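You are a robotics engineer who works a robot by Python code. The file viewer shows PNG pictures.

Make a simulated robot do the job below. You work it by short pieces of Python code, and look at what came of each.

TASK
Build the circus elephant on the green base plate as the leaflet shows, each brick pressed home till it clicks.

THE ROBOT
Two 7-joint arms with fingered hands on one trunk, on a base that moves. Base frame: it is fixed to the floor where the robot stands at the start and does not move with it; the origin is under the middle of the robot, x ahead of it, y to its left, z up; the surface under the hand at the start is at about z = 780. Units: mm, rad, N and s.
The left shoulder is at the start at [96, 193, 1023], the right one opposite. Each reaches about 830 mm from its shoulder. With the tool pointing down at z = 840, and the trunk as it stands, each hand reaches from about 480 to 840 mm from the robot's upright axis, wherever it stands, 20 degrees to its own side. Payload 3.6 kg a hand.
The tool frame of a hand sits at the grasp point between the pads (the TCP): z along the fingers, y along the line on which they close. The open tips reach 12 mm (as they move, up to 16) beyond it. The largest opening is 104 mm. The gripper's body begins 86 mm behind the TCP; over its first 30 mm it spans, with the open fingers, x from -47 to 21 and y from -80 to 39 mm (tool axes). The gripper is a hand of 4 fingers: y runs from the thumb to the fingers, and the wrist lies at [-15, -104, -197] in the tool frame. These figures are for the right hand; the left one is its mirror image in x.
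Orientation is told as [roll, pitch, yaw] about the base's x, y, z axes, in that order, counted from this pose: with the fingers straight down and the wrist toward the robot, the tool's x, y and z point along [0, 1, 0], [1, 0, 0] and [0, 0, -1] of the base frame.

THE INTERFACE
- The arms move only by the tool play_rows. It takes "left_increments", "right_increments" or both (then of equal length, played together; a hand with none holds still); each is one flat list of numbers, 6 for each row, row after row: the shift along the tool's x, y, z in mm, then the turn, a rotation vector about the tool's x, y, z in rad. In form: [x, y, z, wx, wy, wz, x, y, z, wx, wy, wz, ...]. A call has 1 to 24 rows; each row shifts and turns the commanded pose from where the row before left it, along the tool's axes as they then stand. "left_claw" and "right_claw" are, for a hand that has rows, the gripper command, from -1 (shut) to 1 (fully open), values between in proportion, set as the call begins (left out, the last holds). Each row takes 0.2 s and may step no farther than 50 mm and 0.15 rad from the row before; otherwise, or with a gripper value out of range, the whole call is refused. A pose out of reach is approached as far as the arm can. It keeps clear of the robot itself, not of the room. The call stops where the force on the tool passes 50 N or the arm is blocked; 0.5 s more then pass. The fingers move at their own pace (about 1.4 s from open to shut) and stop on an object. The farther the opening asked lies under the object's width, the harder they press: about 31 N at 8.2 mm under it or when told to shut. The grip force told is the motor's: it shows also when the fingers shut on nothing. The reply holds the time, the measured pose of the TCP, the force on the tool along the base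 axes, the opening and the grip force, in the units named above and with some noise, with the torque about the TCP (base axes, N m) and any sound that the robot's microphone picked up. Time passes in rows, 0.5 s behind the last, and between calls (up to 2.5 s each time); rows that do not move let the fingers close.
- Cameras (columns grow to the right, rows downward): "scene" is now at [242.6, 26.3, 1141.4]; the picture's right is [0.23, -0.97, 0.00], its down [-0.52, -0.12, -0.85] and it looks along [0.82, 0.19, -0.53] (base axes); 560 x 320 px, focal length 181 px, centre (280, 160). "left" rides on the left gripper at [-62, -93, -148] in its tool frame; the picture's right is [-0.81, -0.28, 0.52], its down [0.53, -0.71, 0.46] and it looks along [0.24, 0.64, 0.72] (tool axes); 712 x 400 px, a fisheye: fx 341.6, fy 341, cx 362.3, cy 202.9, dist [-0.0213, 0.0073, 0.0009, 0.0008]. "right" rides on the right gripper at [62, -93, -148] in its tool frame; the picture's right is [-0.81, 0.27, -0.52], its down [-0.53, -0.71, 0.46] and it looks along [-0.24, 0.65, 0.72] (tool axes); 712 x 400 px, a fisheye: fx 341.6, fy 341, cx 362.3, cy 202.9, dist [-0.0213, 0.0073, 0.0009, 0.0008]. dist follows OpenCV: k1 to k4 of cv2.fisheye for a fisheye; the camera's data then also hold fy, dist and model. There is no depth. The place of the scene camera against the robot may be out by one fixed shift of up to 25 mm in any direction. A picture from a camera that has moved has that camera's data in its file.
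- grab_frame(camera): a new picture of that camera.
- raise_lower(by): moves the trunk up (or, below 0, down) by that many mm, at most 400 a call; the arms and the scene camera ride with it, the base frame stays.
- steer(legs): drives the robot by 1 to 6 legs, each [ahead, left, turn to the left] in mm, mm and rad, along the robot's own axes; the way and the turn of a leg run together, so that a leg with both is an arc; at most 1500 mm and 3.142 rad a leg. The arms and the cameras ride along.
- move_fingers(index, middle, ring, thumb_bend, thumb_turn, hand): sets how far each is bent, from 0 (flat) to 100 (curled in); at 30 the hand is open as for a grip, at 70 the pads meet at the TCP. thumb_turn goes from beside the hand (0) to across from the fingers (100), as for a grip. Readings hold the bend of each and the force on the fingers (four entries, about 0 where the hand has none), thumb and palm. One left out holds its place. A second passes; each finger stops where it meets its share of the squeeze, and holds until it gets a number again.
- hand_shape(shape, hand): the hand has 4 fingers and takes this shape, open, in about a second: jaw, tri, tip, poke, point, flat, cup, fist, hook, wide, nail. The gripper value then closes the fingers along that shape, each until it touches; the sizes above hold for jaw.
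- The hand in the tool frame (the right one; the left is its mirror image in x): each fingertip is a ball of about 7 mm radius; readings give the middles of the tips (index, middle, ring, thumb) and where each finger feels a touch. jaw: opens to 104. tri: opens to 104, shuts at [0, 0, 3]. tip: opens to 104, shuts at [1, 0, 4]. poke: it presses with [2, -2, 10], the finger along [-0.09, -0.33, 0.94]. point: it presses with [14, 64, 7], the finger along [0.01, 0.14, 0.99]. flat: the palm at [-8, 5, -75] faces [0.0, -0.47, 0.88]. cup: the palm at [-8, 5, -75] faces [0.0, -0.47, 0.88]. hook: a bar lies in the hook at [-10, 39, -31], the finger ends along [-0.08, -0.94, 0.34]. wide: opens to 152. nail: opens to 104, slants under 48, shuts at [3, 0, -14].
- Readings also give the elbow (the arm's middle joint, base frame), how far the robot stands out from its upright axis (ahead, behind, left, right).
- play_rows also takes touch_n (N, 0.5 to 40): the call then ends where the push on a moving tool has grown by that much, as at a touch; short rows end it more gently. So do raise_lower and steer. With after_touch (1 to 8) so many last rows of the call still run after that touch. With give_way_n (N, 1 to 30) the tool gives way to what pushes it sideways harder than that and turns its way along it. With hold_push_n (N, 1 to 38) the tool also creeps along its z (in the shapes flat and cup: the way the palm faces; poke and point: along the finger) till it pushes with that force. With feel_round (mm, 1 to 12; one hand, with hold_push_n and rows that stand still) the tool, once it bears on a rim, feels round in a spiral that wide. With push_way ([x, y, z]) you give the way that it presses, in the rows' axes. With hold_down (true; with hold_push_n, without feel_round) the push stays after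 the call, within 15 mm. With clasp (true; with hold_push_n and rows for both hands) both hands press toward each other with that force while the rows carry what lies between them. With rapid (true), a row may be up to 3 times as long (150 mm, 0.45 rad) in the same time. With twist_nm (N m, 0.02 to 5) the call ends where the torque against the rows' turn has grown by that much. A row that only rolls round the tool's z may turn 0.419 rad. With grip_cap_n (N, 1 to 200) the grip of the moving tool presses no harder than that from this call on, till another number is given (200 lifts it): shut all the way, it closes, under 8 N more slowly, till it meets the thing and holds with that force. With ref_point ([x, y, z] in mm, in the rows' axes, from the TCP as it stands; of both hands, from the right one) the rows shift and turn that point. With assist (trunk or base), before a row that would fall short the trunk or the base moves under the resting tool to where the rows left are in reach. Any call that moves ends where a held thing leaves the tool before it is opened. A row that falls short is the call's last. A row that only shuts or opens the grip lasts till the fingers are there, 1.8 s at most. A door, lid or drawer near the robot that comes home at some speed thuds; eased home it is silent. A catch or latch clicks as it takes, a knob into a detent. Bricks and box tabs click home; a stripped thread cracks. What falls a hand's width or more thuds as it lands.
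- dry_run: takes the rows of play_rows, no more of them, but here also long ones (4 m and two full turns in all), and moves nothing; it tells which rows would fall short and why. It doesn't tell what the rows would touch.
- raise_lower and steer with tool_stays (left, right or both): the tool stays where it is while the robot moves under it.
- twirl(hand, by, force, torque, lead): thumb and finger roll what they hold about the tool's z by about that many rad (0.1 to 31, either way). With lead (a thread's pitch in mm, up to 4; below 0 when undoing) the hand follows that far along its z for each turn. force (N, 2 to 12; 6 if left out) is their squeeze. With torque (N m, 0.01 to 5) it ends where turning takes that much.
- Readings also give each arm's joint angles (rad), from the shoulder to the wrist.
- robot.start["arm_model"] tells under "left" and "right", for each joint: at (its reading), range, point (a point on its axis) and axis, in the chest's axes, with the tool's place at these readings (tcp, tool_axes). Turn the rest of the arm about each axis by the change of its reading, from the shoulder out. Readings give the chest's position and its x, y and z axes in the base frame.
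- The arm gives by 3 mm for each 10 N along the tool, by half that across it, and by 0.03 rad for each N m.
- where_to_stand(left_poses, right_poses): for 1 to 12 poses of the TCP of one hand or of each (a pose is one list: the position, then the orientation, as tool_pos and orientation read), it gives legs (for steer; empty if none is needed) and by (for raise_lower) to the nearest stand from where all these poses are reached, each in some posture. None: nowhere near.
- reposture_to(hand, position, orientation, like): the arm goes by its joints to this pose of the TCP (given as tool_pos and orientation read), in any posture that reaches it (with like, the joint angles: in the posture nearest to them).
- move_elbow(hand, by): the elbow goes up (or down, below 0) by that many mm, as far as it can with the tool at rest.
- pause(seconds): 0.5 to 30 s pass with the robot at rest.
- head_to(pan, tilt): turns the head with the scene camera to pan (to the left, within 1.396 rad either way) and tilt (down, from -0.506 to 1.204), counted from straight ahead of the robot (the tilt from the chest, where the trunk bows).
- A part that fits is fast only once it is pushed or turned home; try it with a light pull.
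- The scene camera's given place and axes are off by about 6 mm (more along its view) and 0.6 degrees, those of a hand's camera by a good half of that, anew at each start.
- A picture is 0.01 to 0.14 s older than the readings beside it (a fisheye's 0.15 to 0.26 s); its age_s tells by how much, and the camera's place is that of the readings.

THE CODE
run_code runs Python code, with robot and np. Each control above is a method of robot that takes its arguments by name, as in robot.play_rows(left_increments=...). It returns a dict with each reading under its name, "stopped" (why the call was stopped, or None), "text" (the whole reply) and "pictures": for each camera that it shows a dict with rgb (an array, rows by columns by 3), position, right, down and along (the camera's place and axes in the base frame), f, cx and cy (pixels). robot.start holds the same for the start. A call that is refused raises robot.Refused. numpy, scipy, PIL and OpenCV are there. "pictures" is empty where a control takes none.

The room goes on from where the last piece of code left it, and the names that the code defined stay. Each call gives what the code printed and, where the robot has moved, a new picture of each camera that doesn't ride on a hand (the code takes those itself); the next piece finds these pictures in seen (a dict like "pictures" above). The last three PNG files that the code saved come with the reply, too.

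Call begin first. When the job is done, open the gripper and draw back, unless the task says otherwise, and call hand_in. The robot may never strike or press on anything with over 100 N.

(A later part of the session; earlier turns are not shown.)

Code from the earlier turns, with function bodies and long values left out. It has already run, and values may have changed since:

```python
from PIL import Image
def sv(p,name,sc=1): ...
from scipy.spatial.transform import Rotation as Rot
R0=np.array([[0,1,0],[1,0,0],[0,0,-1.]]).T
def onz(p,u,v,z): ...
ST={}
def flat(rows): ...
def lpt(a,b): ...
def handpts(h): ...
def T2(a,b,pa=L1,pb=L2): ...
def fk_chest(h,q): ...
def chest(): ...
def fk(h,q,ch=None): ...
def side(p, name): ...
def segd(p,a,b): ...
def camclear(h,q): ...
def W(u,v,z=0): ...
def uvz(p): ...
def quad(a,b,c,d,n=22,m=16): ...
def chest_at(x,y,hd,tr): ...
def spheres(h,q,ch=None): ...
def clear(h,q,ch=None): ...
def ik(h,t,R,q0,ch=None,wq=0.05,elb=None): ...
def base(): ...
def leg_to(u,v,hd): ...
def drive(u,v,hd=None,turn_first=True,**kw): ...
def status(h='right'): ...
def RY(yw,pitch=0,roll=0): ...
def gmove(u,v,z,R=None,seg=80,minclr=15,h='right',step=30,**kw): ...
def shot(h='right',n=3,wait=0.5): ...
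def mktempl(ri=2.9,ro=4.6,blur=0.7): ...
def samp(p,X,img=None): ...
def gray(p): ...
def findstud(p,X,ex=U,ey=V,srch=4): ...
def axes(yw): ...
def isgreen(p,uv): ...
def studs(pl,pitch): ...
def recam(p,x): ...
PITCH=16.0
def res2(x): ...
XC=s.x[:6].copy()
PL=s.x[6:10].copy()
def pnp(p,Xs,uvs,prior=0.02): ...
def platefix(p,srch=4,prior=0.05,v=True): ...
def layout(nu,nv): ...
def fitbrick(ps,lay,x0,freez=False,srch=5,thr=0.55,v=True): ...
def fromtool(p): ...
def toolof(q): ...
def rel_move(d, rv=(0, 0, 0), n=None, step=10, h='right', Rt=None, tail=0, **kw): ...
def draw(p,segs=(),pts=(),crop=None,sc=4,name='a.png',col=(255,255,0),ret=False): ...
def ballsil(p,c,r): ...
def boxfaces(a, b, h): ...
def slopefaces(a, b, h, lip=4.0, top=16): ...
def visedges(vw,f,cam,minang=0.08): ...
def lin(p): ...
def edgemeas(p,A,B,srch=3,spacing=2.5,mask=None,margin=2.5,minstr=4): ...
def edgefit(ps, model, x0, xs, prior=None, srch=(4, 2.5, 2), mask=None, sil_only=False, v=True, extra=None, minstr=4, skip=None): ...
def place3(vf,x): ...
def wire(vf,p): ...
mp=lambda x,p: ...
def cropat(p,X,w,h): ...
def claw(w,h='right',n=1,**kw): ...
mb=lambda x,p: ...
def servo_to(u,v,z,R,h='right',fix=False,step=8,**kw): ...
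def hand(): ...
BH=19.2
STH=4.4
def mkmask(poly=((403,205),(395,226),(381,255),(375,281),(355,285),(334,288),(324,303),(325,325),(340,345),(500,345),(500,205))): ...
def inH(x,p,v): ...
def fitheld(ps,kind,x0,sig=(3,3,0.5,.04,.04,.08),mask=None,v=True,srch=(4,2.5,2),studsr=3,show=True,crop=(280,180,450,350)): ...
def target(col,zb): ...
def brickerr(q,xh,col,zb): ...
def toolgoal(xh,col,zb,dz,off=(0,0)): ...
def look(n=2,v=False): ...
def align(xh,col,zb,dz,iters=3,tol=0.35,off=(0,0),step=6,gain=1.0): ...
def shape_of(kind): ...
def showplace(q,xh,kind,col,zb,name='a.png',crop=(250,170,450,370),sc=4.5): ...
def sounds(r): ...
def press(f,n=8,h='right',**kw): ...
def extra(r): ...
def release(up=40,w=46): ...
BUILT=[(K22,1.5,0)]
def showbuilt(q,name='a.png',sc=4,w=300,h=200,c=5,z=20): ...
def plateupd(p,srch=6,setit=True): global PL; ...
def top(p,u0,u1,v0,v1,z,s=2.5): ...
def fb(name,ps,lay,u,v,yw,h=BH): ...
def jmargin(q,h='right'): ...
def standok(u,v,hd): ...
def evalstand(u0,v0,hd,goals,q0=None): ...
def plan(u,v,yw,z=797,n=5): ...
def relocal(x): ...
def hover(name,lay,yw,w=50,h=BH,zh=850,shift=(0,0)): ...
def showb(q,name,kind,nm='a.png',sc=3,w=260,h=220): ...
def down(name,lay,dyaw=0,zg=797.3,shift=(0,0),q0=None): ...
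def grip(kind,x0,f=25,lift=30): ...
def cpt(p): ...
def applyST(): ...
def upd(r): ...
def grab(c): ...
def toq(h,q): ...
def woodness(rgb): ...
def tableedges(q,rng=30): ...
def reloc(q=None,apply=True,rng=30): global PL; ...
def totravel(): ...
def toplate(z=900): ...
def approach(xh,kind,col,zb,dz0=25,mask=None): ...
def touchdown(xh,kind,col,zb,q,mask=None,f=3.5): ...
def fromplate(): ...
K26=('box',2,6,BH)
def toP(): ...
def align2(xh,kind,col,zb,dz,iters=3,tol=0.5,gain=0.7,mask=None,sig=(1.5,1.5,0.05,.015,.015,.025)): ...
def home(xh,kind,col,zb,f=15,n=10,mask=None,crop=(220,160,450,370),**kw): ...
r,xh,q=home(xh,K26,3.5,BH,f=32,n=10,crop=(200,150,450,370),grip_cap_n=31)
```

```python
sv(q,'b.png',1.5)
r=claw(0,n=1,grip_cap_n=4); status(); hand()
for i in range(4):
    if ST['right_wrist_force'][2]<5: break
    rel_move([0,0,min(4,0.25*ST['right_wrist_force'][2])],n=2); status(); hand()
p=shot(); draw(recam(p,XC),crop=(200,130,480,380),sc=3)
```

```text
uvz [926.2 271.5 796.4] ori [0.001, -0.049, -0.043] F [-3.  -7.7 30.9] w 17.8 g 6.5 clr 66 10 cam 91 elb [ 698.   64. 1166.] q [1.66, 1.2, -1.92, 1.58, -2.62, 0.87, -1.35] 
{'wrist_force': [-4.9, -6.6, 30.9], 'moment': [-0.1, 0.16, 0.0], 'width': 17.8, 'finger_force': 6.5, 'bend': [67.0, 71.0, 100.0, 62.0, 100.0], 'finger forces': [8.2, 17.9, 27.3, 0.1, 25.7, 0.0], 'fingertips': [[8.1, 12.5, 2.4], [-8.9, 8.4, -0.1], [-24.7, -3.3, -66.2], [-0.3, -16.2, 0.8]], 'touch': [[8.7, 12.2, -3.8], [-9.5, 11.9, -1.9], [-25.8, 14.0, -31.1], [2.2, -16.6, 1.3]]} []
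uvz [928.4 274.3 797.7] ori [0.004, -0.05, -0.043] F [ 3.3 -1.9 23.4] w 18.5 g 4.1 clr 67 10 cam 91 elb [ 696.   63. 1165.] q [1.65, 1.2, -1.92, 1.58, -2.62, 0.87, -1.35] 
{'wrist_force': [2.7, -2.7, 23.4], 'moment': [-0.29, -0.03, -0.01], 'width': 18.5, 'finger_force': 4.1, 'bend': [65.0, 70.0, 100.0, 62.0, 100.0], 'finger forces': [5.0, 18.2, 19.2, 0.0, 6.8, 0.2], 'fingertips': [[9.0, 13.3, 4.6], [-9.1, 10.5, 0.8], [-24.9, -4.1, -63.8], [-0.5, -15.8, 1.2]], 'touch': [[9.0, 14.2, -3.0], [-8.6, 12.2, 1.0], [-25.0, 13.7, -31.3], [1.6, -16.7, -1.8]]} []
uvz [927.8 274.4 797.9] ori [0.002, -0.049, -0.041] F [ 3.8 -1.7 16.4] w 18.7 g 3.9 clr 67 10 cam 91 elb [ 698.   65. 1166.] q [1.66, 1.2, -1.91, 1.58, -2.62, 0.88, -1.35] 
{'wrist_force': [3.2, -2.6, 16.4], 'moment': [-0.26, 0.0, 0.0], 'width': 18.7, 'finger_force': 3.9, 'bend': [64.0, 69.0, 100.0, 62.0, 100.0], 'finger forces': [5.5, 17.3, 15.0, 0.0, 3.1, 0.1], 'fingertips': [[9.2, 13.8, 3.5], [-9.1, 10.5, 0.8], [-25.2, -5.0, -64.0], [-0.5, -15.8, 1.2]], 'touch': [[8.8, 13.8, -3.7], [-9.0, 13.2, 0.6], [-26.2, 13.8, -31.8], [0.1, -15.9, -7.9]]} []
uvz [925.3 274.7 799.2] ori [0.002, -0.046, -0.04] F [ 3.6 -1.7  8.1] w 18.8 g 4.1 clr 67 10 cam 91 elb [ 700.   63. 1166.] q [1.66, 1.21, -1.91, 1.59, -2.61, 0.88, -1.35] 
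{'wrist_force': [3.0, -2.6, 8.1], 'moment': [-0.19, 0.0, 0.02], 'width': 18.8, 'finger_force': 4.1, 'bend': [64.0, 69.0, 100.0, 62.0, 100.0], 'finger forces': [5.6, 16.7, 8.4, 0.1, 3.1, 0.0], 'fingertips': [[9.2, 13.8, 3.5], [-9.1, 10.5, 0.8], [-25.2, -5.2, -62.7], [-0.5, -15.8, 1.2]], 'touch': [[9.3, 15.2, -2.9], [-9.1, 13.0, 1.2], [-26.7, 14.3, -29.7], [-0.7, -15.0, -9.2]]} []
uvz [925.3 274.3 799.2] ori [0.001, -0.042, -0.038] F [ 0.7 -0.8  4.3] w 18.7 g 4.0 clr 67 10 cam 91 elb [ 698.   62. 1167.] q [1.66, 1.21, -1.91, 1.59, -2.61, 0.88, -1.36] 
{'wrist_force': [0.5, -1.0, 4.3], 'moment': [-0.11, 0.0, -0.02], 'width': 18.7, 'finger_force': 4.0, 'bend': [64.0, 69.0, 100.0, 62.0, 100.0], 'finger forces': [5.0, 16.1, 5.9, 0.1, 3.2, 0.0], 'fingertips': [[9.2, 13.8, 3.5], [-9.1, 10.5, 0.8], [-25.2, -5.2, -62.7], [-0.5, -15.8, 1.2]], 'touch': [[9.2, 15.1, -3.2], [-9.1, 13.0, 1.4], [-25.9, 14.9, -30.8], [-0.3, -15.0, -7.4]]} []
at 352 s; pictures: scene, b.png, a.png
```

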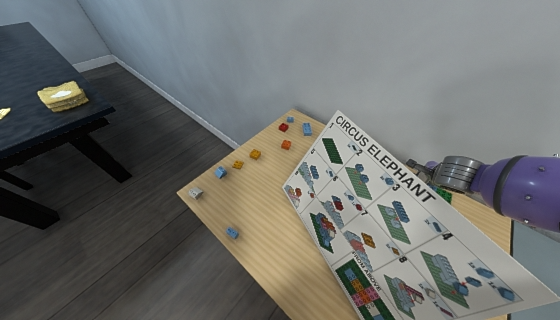

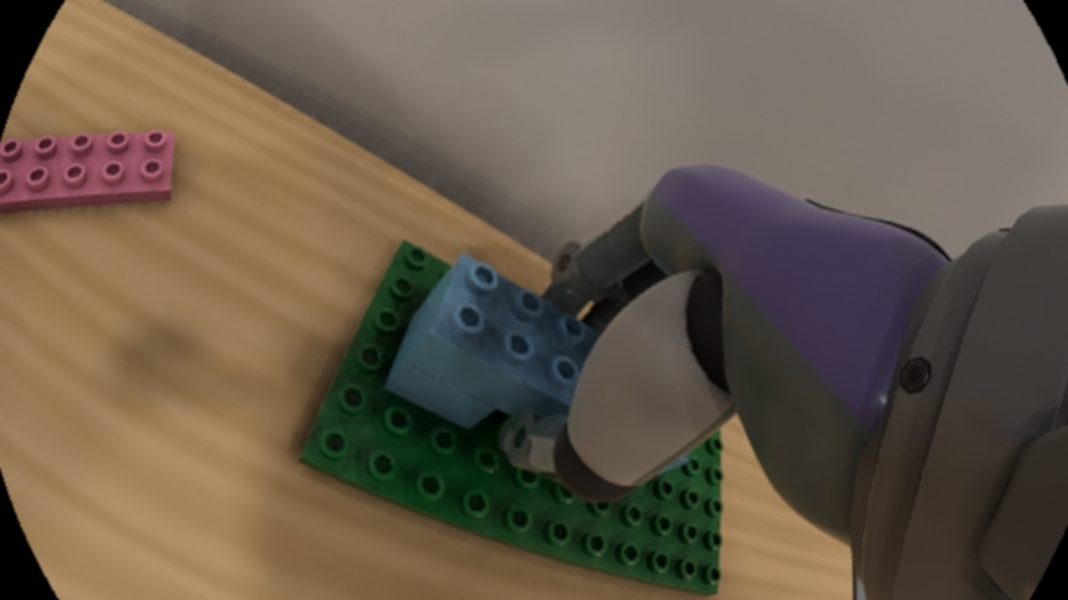

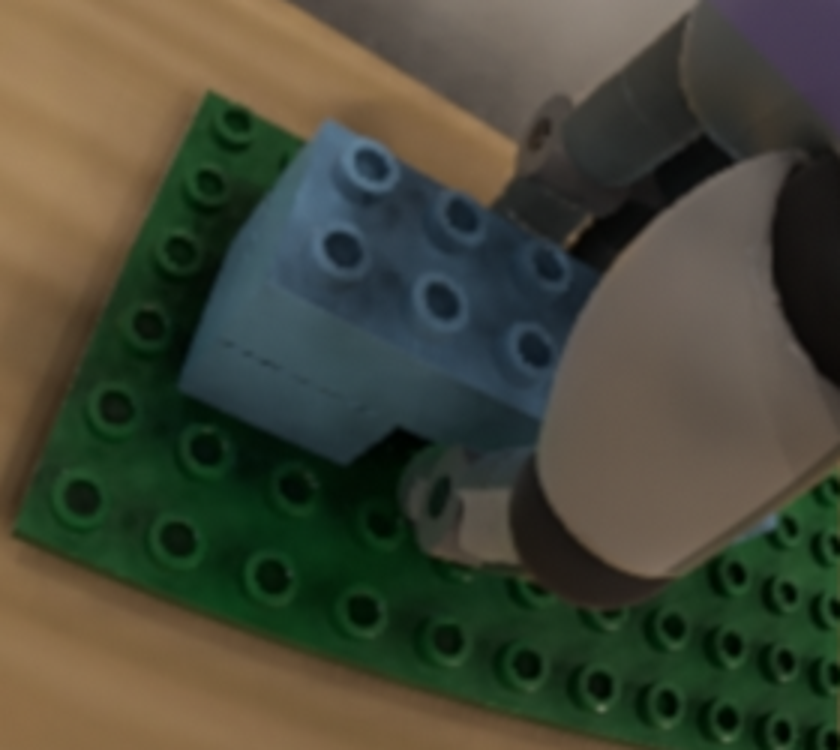

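```python
claw(28,n=3,grip_cap_n=10); hand()
claw(38,n=3); hand()
claw(54,n=3); hand(); status()
p=shot(); draw(recam(p,XC),crop=(200,130,480,380),sc=3)
```

```text
{'wrist_force': [0.1, 0.4, 4.4], 'moment': [0.02, -0.04, 0.11], 'width': 27.3, 'finger_force': 0.1, 'bend': [63.0, 64.0, 100.0, 58.0, 100.0], 'finger forces': [4.9, 4.0, 0.0, 0.1, 7.5, 0.1], 'fingertips': [[7.4, 16.8, 4.4], [-9.1, 16.7, 0.9], [-25.2, -5.2, -62.7], [-0.3, -18.5, 2.3]], 'touch': [[10.5, 17.8, 11.2], [-12.3, 17.1, 0.2], None, [-3.0, -21.4, 8.5]]} []
{'wrist_force': [0.6, -0.1, 6.6], 'moment': [0.01, 0.12, 0.0], 'width': 44.5, 'finger_force': 0.0, 'bend': [55.0, 55.0, 95.0, 51.0, 99.0], 'finger forces': [0.1, 0.1, 0.0, 0.0, 21.4, 0.0], 'fingertips': [[8.7, 26.3, 3.9], [-8.5, 26.3, 4.2], [-25.3, -7.5, -55.3], [1.0, -32.7, 3.0]], 'touch': [None, None, None, [-0.1, -35.1, 4.9]]} []
{'wrist_force': [1.3, -0.4, 1.8], 'moment': [-0.01, -0.08, 0.02], 'width': 56.3, 'finger_force': 0.0, 'bend': [50.0, 49.0, 95.0, 47.0, 100.0], 'finger forces': [0.0, 0.0, 0.1, 0.1, 21.1, 0.1], 'fingertips': [[9.1, 33.3, 3.6], [-8.4, 34.1, 3.7], [-25.3, -7.5, -55.3], [0.0, -36.9, 2.8]], 'touch': [None, None, None, [-0.9, -37.5, 2.7]]} []
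uvz [926.4 273.8 802.4] ori [0.004, -0.046, -0.041] F [ 1.4 -0.   1.8] w 56.3 g 0.0 clr 68 10 cam 91 elb [ 700.   63. 1168.] q [1.66, 1.21, -1.91, 1.6, -2.61, 0.88, -1.36]
at 358 s; pictures: scene, a.png
```

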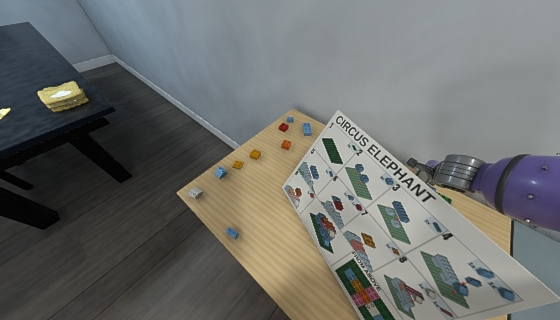

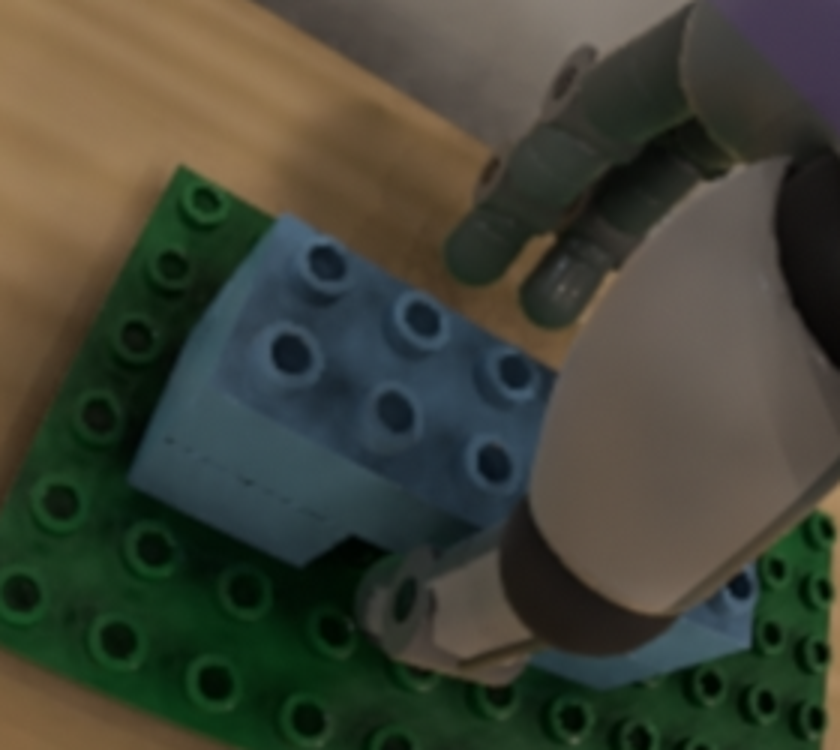

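```python
q0=recam(p,XC); gray(q0)
c_=uvz(onz(q0,200+205/3,130+203/3,PL[2])); d_=uvz(onz(q0,200+22/3,130+595/3,PL[2])); print(c_,d_)
yw=np.arctan2(*(c_-d_)[1::-1]); eu,ev=axes(yw); PLg=uvz(W(*(c_+d_)/2)-80*ev); print(PLg,np.degrees(yw))
PL=np.r_[PLg[:2],PL[2],yw]; plateupd(p,srch=7); q=platefix(p,srch=5,prior=0.005)
t,R=toolof(q); B,Rb=target(3.5,0); print('tool in plate frame',Rb.T@(t-B),np.degrees(Rot.from_matrix(Rb.T@R@R0).as_rotvec()))
for x in ST['right_fingertips']: print(Rb.T@(t+R@np.array(x)-B))
BUILT3=BUILT+[(K26,3.5,BH)]
segs=[]
for kind,col,zb in BUILT3:
    (vv,ff),sl=shape_of(kind); B_,Rb_=target(col,zb); segs+=wire((B_+vv@Rb_.T,ff),q)
draw(q,segs+[ballsil(q,t+R@np.array(ST['right_fingertips'][3]),7)],studs(PL,PITCH),crop=(170,150,520,400),sc=4)
```

```text
[946.7 331.9 788.8] [867.1 329.8 788.8]
[909.  250.9 788.8] 1.5223896444128449
plate [909.  250.8] 1.27 moved from start [-7.9  2. ] n 23 med 0.26
platefix n 22 rms 0.32 dx [-1.5  0.8  0.8] [0.0024, 0.0073, -0.0016]
tool in plate frame [19.  -1.  18.7] [-0.2 -3.  -3.5]
[52.9  6.  16.8]
[ 52.6 -11.5  16.8]
[  7.1 -25.4  73.6]
[-17.7   1.3  14. ]
at 358 s; pictures: a.png
```

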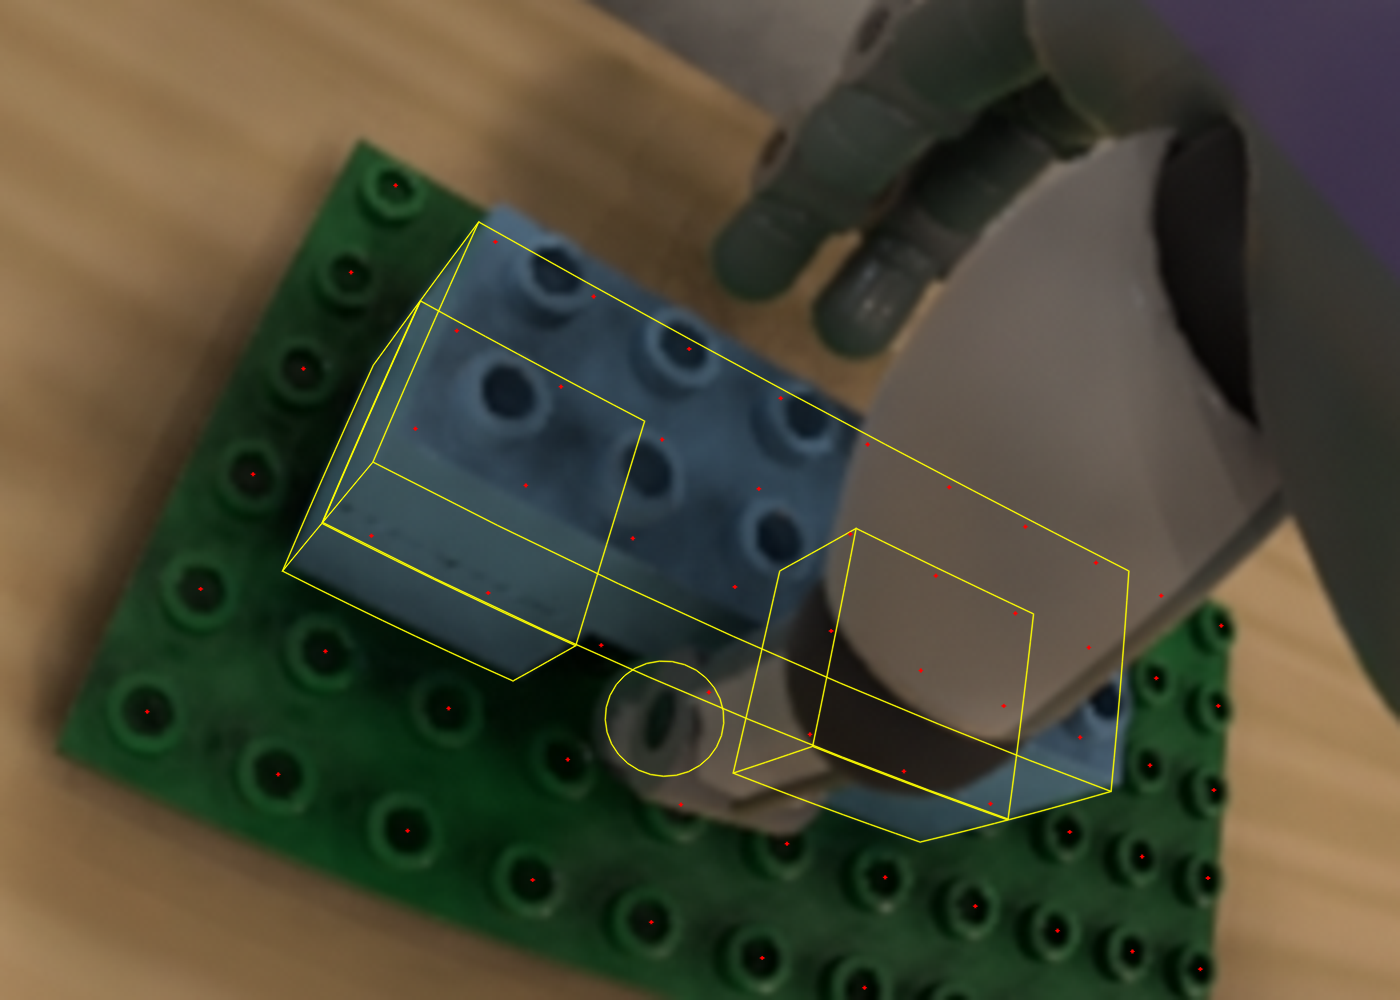

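```python
def rock(a,n=6,dz=0,ref=[0,-37,3],**kw):
    r=upd(robot.play_rows(right_increments=flat([[0,0,dz/n,a/n,0,0]]*n),ref_point=ref,**kw)); print(ST['right_finger forces'],ST['right_wrist_force'],ST['right_moment'],ST.get('right_touch'),ST['right_fingertips'][3],r['stopped']); return r
rock(0.05,dz=1); rock(0.05); p1=recam(shot(),XC)
rock(-0.05); rock(-0.05); p2=recam(shot(),XC); status()
Image.fromarray(np.hstack([draw(pp,crop=(200,160,500,400),sc=2.5,ret=True) for pp in(p1,p2)])).save('a.png')
```

```text
>>> HEARD pop
[0.1, 0.1, 0.0, 0.1, 31.8, 0.0] [3.4, -1.1, 13.7] [0.04, 0.28, 0.04] [None, None, None, [-2.4, -37.8, 5.6]] [-1.5, -36.3, 2.8] None
[0.0, 0.2, 0.0, 0.0, 37.7, 0.0] [4.6, -1.6, 10.7] [0.02, 0.2, 0.05] [None, None, None, [-1.1, -38.5, 4.5]] [0.3, -35.7, 1.9] None
[0.1, 0.1, 0.0, 0.0, 23.5, 0.0] [-1.5, 0.5, 10.5] [0.07, 0.23, 0.03] [None, None, None, [-1.7, -37.1, 2.8]] [0.2, -34.0, 3.0] None
[0.1, 0.1, 0.0, 0.1, 17.5, 0.1] [1.5, -1.0, 8.2] [0.09, 0.29, 0.03] [None, None, None, [-1.8, -36.5, 5.4]] [-0.4, -34.4, 2.5] None
uvz [924.1 273.9 798.7] ori [0.007, -0.027, -0.033] F [ 1.  -1.1  7.6] w 53.8 g 0.0 clr 70 10 cam 91 elb [ 698.   62. 1164.] q [1.65, 1.21, -1.9, 1.59, -2.58, 0.87, -1.38]
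at 365 s; pictures: scene, a.png
```

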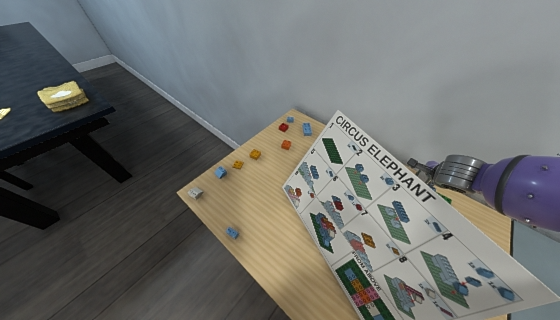

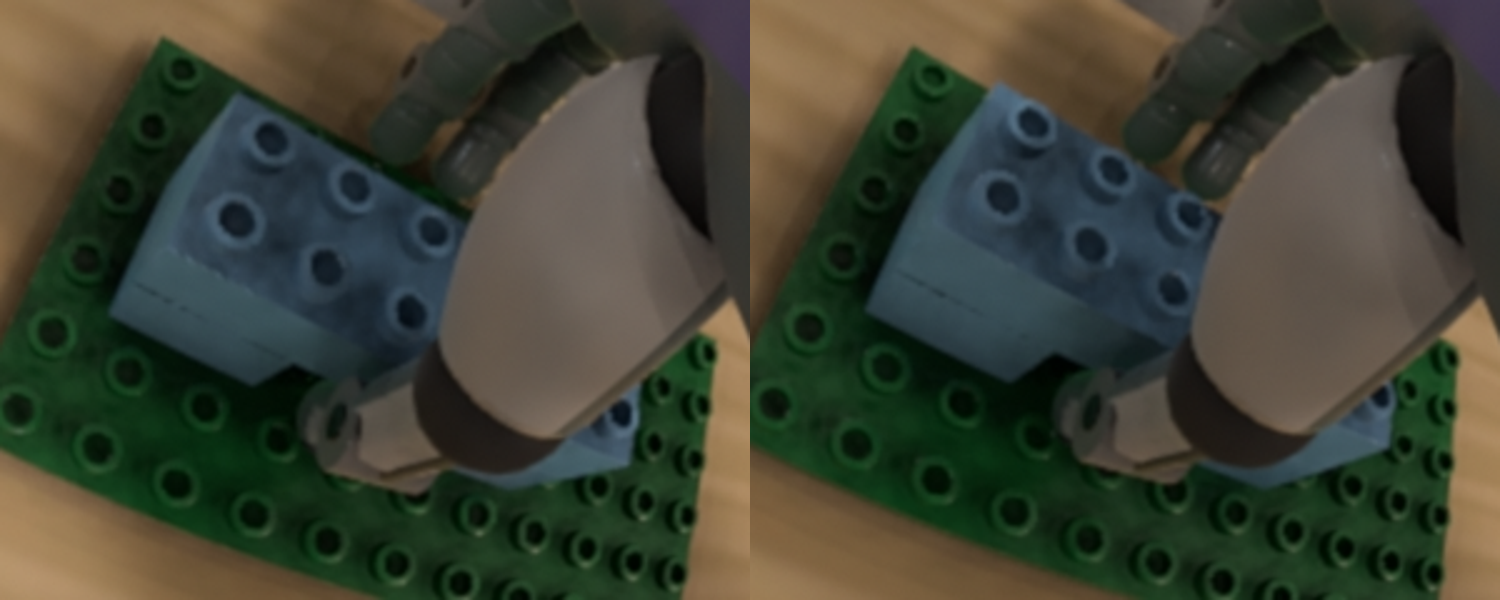

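```python
rock(-0.05,ref=[0,-35,3]); rock(-0.04,ref=[0,-35,3]); rock(0,n=2,dz=-1.5); rock(0,n=2,dz=-0.7); status()
p=shot(); plateupd(p,srch=7); q=platefix(p,srch=5,prior=0.005)
def diag(q,built,crop=(170,150,520,400),sc=3):
    t,R=toolof(q); B,Rb=target(3.5,0); print('tool in plate frame',Rb.T@(t-B),np.degrees(Rot.from_matrix(Rb.T@R@R0).as_rotvec()),[ (Rb.T@(t+R@np.array(x)-B)).round(1).tolist() for x in ST['right_fingertips']])
    segs=[]
    for kind,col,zb in built:
        (vv,ff),sl=shape_of(kind); B_,Rb_=target(col,zb); segs+=wire((B_+vv@Rb_.T,ff),q)
    draw(q,segs,crop=crop,sc=sc)
diag(q,BUILT3)
```

```text
[0.0, 0.0, 0.0, 0.0, 14.3, 0.0] [2.4, -2.2, 8.8] [0.07, 0.27, 0.06] [None, None, None, [-0.3, -38.7, 6.1]] [-0.3, -33.6, 2.8] None
[0.1, 0.1, 0.0, 0.0, 15.0, 0.0] [2.3, -2.1, 9.0] [0.1, 0.29, 0.08] [None, None, None, [0.1, -41.8, 6.6]] [0.6, -36.2, 2.5] None
[0.1, 0.1, 0.0, 0.1, 12.7, 0.0] [1.5, 0.1, 7.0] [0.06, 0.17, 0.0] [None, None, None, [0.1, -38.9, 6.6]] [0.6, -36.2, 2.5] None
[0.0, 0.1, 0.1, 0.0, 8.6, 0.0] [1.6, -0.5, 4.6] [0.03, 0.14, 0.0] [None, None, None, [0.1, -40.0, 6.4]] [1.0, -34.4, 3.2] None
uvz [922.9 273.2 801.8] ori [0.01, -0.124, -0.04] F [ 1.7 -0.1  4.6] w 54.3 g 0.0 clr 57 10 cam 91 elb [ 695.   57. 1164.] q [1.61, 1.22, -1.89, 1.65, -2.76, 0.93, -1.25] 
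plate [905.  251.8] 1.17 moved from start [-11.9   3. ] n 23 med 0.27
platefix n 22 rms 0.31 dx [-1.   0.2 -0.7] [0.0026, 0.006, -0.0015]
tool in plate frame [18.6 -1.7 18.4] [-0.  -7.2 -3.4] [[53.3, 4.8, 19.1], [52.7, -12.5, 19.0], [2.2, -25.9, 72.9], [-16.4, 0.4, 12.2]]
at 370 s; pictures: scene, a.png
```

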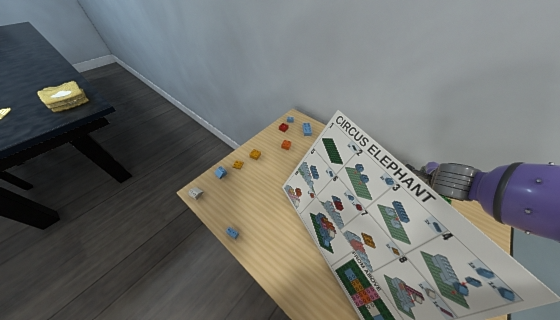

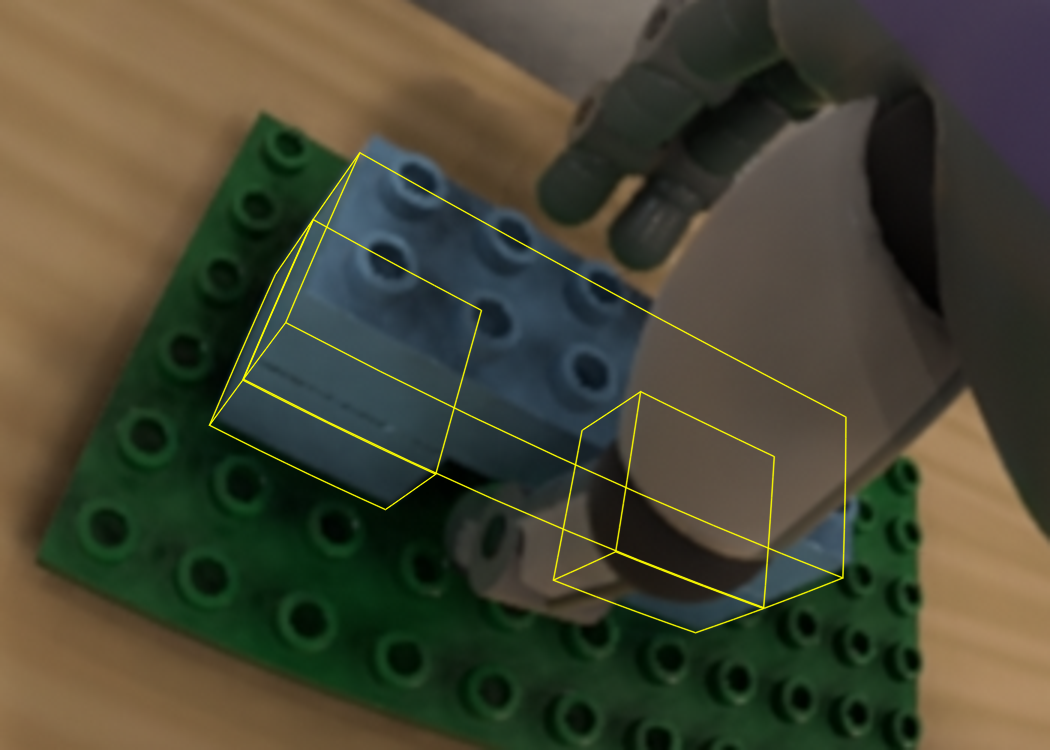

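```python
def fs(): print(ST['right_finger forces'],ST['right_wrist_force'],ST.get('right_touch'))
rel_move([-1,0,2],n=2); fs(); rel_move([-4,0,1.5],n=3); fs(); rel_move([-4,0,1.5],n=3); fs()
p=shot(); plateupd(p,srch=7.5); q=platefix(p,srch=5,prior=0.005); diag(q,BUILT3)
```

```text
[0.0, 0.0, 0.1, 0.0, 6.2, 0.1] [0.1, 0.4, 1.3] [None, None, None, [-1.0, -37.8, 2.4]]
[0.1, 0.1, 0.1, 0.0, 3.7, 0.0] [-0.8, 0.2, 0.8] [None, None, None, [-1.9, -37.7, 0.0]]
[0.0, 0.0, 0.0, 0.1, 1.7, 0.0] [0.4, 0.2, -0.5] [None, None, None, [-1.3, -36.0, 0.2]]
plate [899.  249.2] 2.16 moved from start [-17.9   0.4] n 24 med 0.71
platefix n 22 rms 0.25 dx [-3.4  4.8  1.4] [0.0212, 0.0192, 0.0064]
tool in plate frame [17.4 -1.5 20.4] [-0.1 -8.9 -4.5] [[52.2, 4.4, 22.1], [51.3, -12.9, 22.0], [-1.0, -25.3, 74.4], [-17.1, 1.2, 12.6]]
at 373 s; pictures: scene, a.png
```

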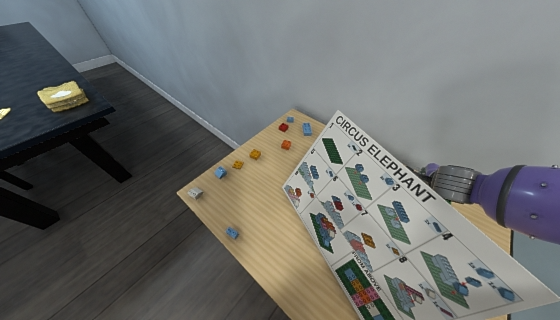

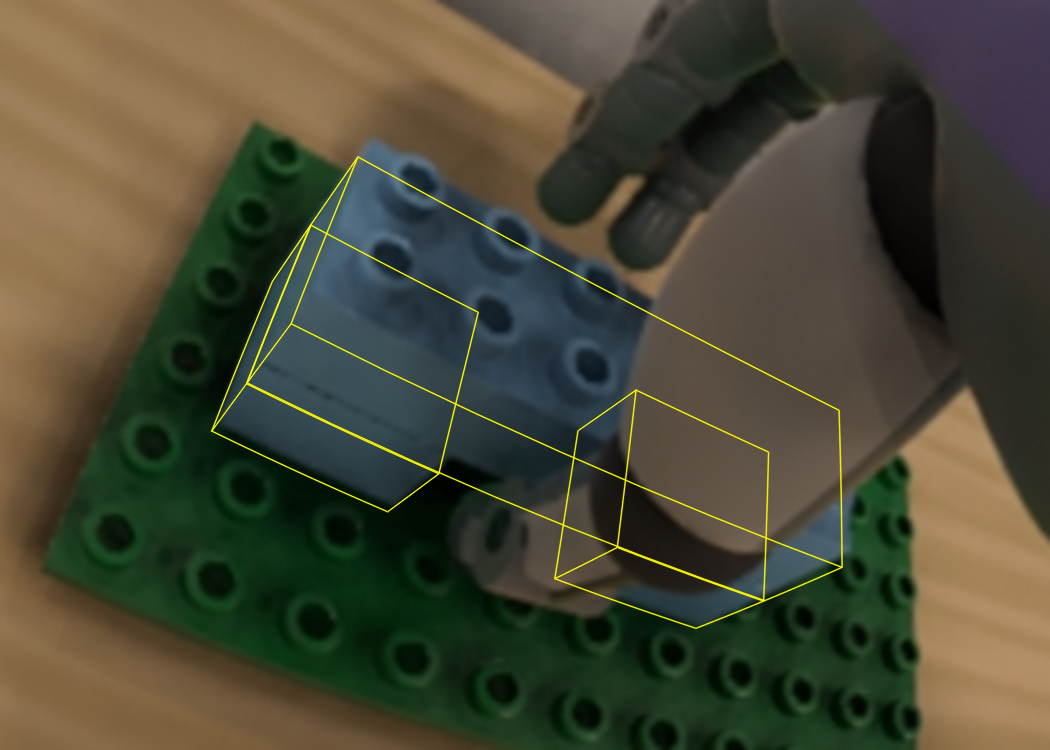

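```python
rel_move([5,0,-1.5],n=3); fs()
for b in (92,89,87,85,83,81):
    upd(robot.move_fingers(ring=b,hand='right')); print(b,ST['right_bend'],ST['right_fingertips'][2],end=' '); fs()
    if ST['right_finger forces'][2]>1: break
p=shot(); plateupd(p,srch=7.5); q=platefix(p,srch=5,prior=0.005); diag(q,BUILT3)
```

```text
[0.1, 0.0, 0.0, 0.0, 1.5, 0.0] [0.1, 1.0, 0.1] [None, None, None, [-1.9, -34.5, 1.2]]
92 [49.0, 49.0, 95.0, 49.0, 100.0] [-24.6, -12.4, -54.6] [0.1, 0.0, 0.0, 0.0, 2.0, 0.0] [1.3, -1.3, -0.1] [None, None, None, [-3.1, -36.6, 3.7]]
89 [49.0, 49.0, 92.0, 49.0, 100.0] [-24.5, -14.5, -48.6] [0.0, 0.1, 0.0, 0.1, 2.1, 0.1] [0.4, -1.3, -0.1] [None, None, None, [-3.4, -36.1, 4.6]]
87 [49.0, 49.0, 90.0, 49.0, 100.0] [-24.4, -14.2, -45.4] [0.0, 0.1, 4.4, 0.1, 0.8, 0.1] [-0.8, -0.2, 4.3] [None, None, [-26.4, -4.1, -24.7], [-1.1, -34.6, 2.8]]
plate [902.  249.8] -0.05 moved from start [-14.9   1. ] n 22 med 0.25
platefix n 21 rms 0.26 dx [-1.4 -0.1  0.3] [-0.0011, 0.0064, -0.0033]
tool in plate frame [15.9  0.2 21.8] [-0.3 -7.3 -2.2] [[50.5, 7.4, 22.4], [50.2, -9.9, 22.4], [-4.9, -21.9, 64.9], [-18.4, 0.7, 14.0]]
at 377 s; pictures: scene, a.png
```

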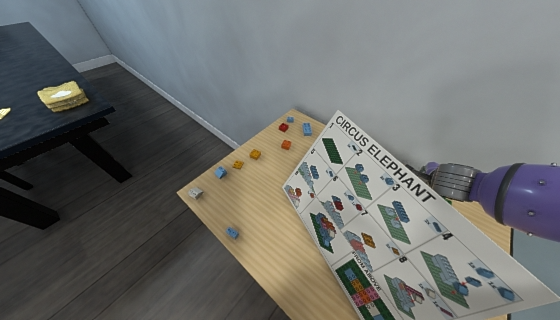

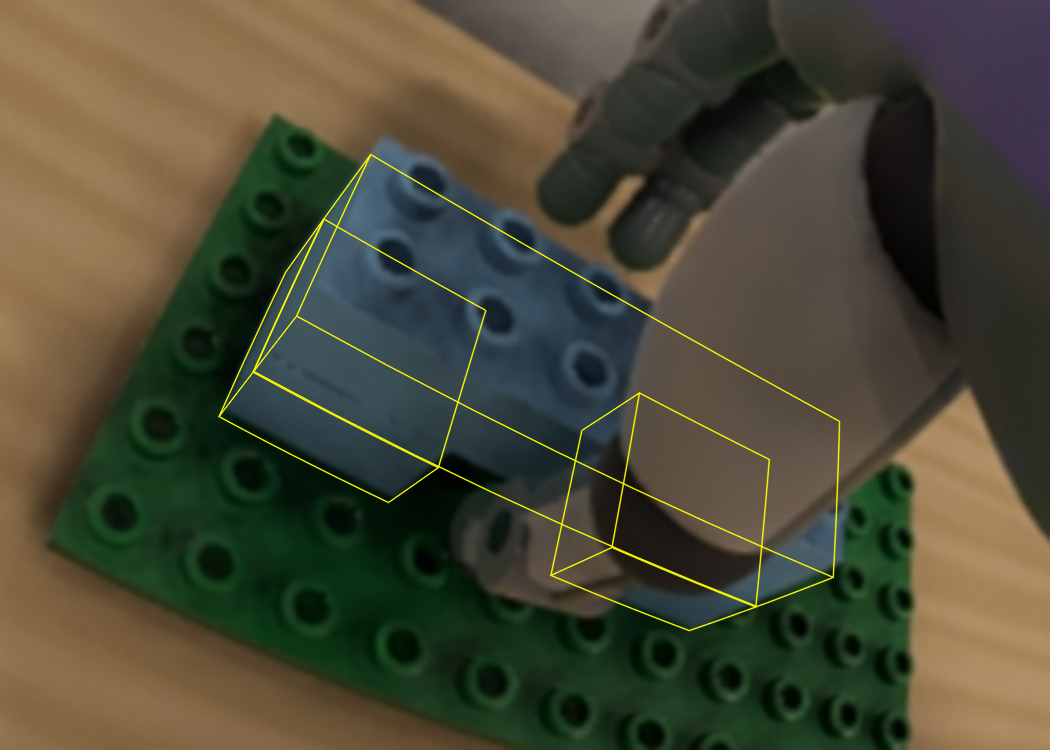

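```python
for b in (47,45,42,39):
    upd(robot.move_fingers(thumb_bend=b,hand='right')); print(b,ST['right_bend'],ST['right_fingertips'][3],end=' '); fs()
    if ST['right_finger forces'][4]>15: break
p=shot(); plateupd(p,srch=7.5); q=platefix(p,srch=5,prior=0.005); diag(q,BUILT3)
```

```text
47 [49.0, 49.0, 89.0, 45.0, 100.0] [-1.7, -41.0, 3.5] [0.1, 0.1, 5.4, 0.0, 0.9, 0.0] [-0.7, 0.9, 5.9] [None, None, [-26.0, -3.8, -23.3], [0.8, -45.9, 10.9]]
45 [49.0, 49.0, 89.0, 44.0, 100.0] [-0.6, -41.0, 3.0] [0.0, 0.0, 6.4, 0.0, 1.4, 0.0] [-0.9, 0.2, 8.5] [None, None, [-26.7, -4.3, -23.6], [3.6, -45.5, 11.5]]
42 [49.0, 49.0, 88.0, 41.0, 100.0] [-0.7, -43.7, 2.3] [0.1, 0.0, 7.6, 0.0, 0.1, 0.0] [-0.1, 0.8, 7.7] [None, None, [-26.3, -4.3, -22.7], None]
39 [49.0, 49.0, 88.0, 41.0, 100.0] [-2.3, -48.2, 3.0] [0.1, 0.0, 7.7, 0.0, 0.0, 0.0] [-1.0, 0.2, 8.6] [None, None, [-25.6, -3.6, -23.6], None]
plate [898.3 249.8] 0.78 moved from start [-18.6   0.9] n 23 med 0.18
platefix n 23 rms 0.41 dx [-1.1  0.2  0.2] [0.0008, 0.0054, -0.0018]
tool in plate frame [18.1  0.4 24. ] [-0.4 -7.4 -3. ] [[52.8, 7.1, 24.7], [52.3, -10.2, 24.7], [-3.7, -22.5, 61.1], [-29.3, 0.6, 14.8]]
at 382 s; pictures: scene, a.png
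```

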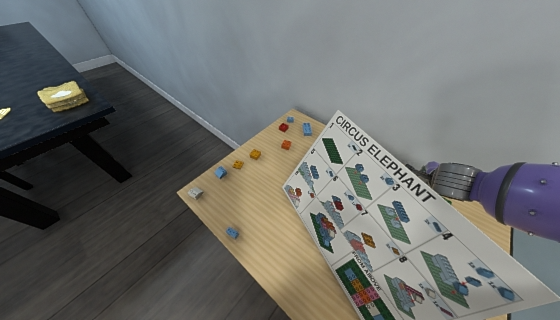

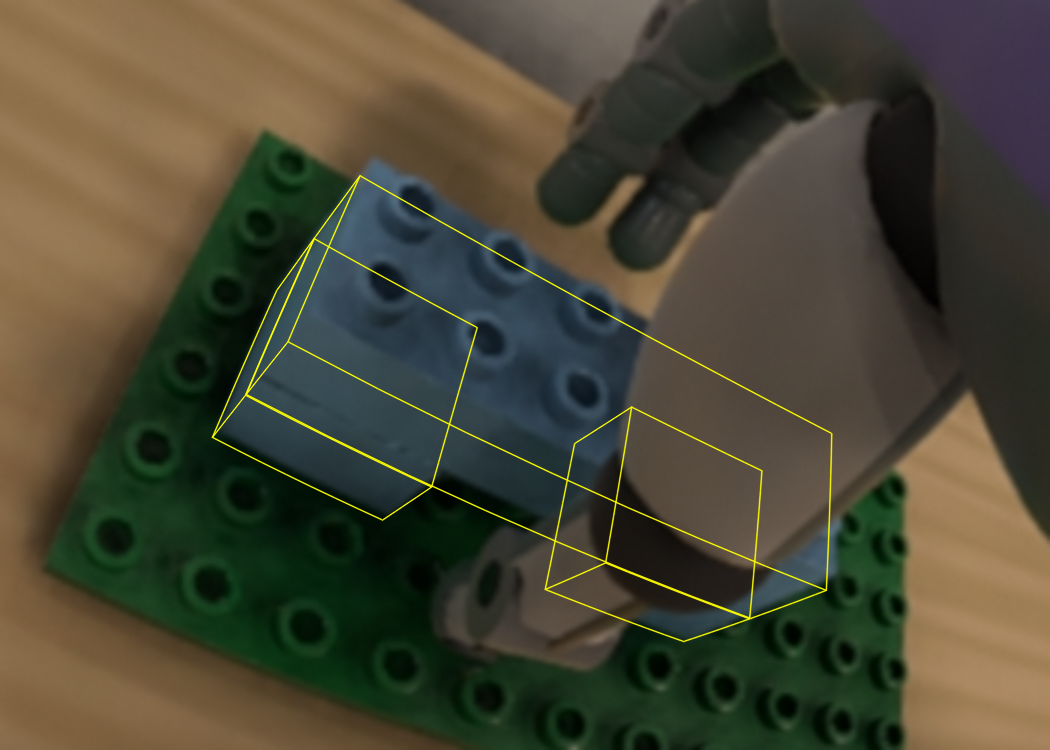

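```python
rel_move([0,0,8],n=3); fs(); rel_move([0,0,50],step=8); fs()
gmove(895,230,880,RY(0)); upd(robot.hand_shape(shape='poke',hand='right')); print(ST['right_fingertips'],ST['right_width'])
p=shot(); plateupd(p,srch=7.5); q=platefix(p); BUILT=BUILT3; showbuilt(q,sc=4,w=300,h=220)
print(fitbrick([q],layout(2,6),np.r_[uvz(target(3.5,2*BH+STH)[0]),PL[3]],freez=True),uvz(target(3.5,2*BH+STH)[0]))
sv(q,'b.png',1.5)
```

```text
[0.0, 0.0, 0.1, 0.0, 0.0, 0.0] [0.3, -0.6, 0.0] None
[0.0, 0.1, 0.0, 0.0, 0.0, 0.0] [-0.2, 0.2, 0.0] None
uvz [896.6 230.5 881.2] ori [-0.004, -0.002, 0.006] F [-0.3  0.6  0.6] w 67.6 g 0.1 clr 83 10 cam 91 elb [ 656.  -11. 1201.] q [1.74, 1.5, -1.79, 1.88, -2.46, 0.98, -1.64] 
[[1.9, 4.2, 4.1], [-8.7, -2.8, -41.4], [-24.9, -6.9, -51.8], [10.7, 0.7, -38.7]] 0.0
plate [901.2 249.8] 0.83 moved from start [-15.7   0.9] n 31 med 0.16
platefix n 32 rms 0.17 dx [ 0.9 -1.6  1.5] [-0.0075, -0.0055, -0.0019]
fit [904.16, 273.22, 828.16] yaw -0.32 n 12 rms 0.38
[904.2 273.2 828.2  -0. ] [900.8 273.8 827.2]
at 388 s; pictures: scene, a.png, b.png
```

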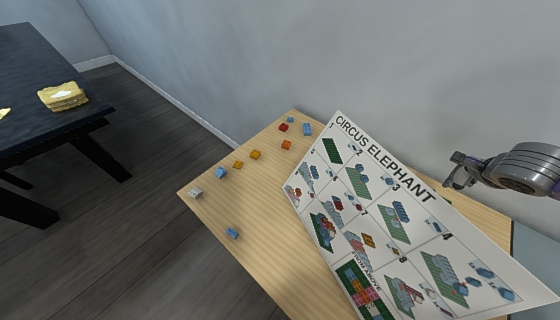

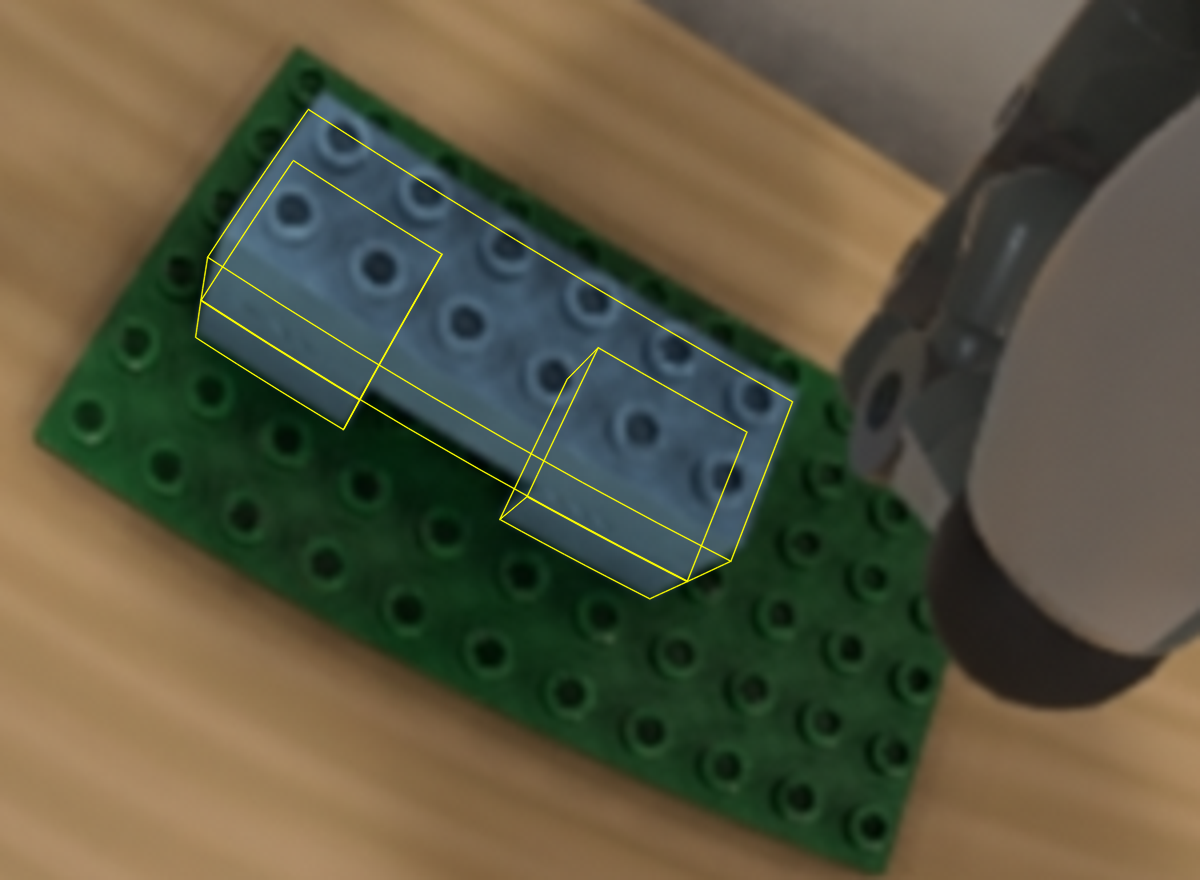

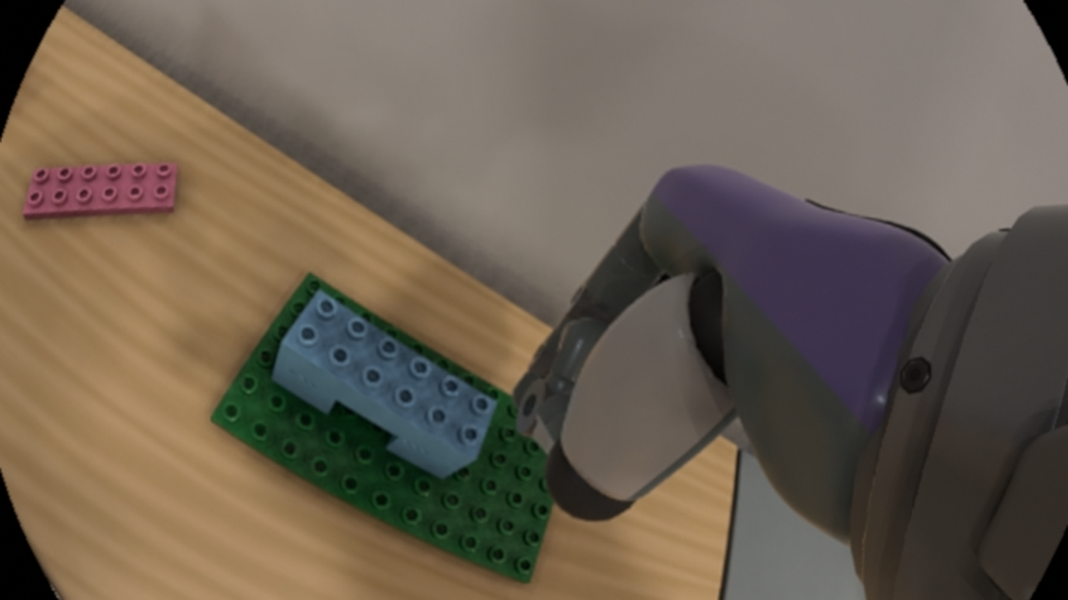

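```python
def poke(col,ztop,off=(0,0),f=28,n=12,upd_=True):
    tip=np.array(ST['right_fingertips'][0]); B,Rb=target(col,ztop); R=Rb@R0
    P_=B+Rb@np.array([off[0],off[1],0])
    tg=P_+[0,0,7+20]-R@tip; ok=gmove(*uvz(tg),R); assert ok
    for dz in (10,):
        q=look(); t,Rt=toolof(q); tip=np.array(ST['right_fingertips'][0]); d=uvz(P_+[0,0,7+dz]-(t+Rt@tip)); rel_move(d,Rt=Rt,step=4,touch_n=3)
    q=look(); t,Rt=toolof(q); e=Rb.T@(t+Rt@tip-P_); 
    rel_move([-0.6*e[0],-0.6*e[1],-(e[2]-7)-3],step=1,touch_n=3)
    q=look(); t,Rt=toolof(q); print('tip at touch',Rb.T@(t+Rt@np.array(ST['right_fingertips'][0])-P_),ST.get('right_touch'))
    r=press(f,n,push_way=[0,0,1]); status(); fs()
    q=look(); t,Rt=toolof(q); print('tip pressed',Rb.T@(t+Rt@np.array(ST['right_fingertips'][0])-P_))
    fz=ST['right_wrist_force'][2]; rel_move([0,0,0.4*fz+4],step=3); fs(); rel_move([0,0,12],step=4); fs()
    return r,q
r,q=poke(1.5,2*BH,off=(1,0)); draw(q,crop=(200,150,500,400),sc=2.5,name='b.png')
gmove(895,230,880,RY(0)); p=shot(); plateupd(p,srch=7.5); q=platefix(p); showbuilt(q,sc=3,w=300,h=220)
```

```text
uvz [901.4 304.4 851. ] ori [0.002, -0.004, 0.011] F [ 0.4 -0.6  0.4] w 0.0 g 0.0 clr 63 10 cam 91 elb [ 695.   52. 1184.] q [1.75, 1.26, -1.85, 1.76, -2.49, 1.02, -1.5] 
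tip at touch [ 2.5  1.6 12.4] [[5.6, 4.7, 8.3], None, None, None]
>>> HEARD click
uvz [900.7 305.5 834.6] ori [0.012, -0.01, 0.01] F [-5.7 -5.6 29.1] w 0.0 g 0.1 clr 56 10 cam 91 elb [ 697.   59. 1176.] q [1.7, 1.23, -1.85, 1.72, -2.53, 0.98, -1.45] 
[28.8, 0.1, 0.1, 0.1, 0.1, 0.1] [-7.0, -3.9, 29.1] [[5.7, -0.7, 9.4], None, None, None]
tip pressed [-0.9  1.9  8.7]
[7.1, 0.1, 0.0, 0.0, 0.1, 0.1] [-1.7, 1.0, 4.6] [[-0.2, 14.6, 10.5], None, None, None]
[0.0, 0.0, 0.1, 0.1, 0.1, 0.1] [-0.3, 0.3, 0.7] None
uvz [893.9 231.1 880.5] ori [0.005, 0.0, 0.001] F [-0.2 -0.5 -0.3] w 0.0 g 0.0 clr 83 10 cam 91 elb [ 658.  -11. 1201.] q [1.75, 1.5, -1.8, 1.89, -2.46, 0.98, -1.62] 
plate [895.5 250. ] 0.07 moved from start [-21.4   1.1] n 28 med 0.16
platefix n 28 rms 0.21 dx [ 0.9  1.1 -0.9] [0.0049, -0.0022, 0.0025]
at 402 s; pictures: scene, b.png, a.png
```

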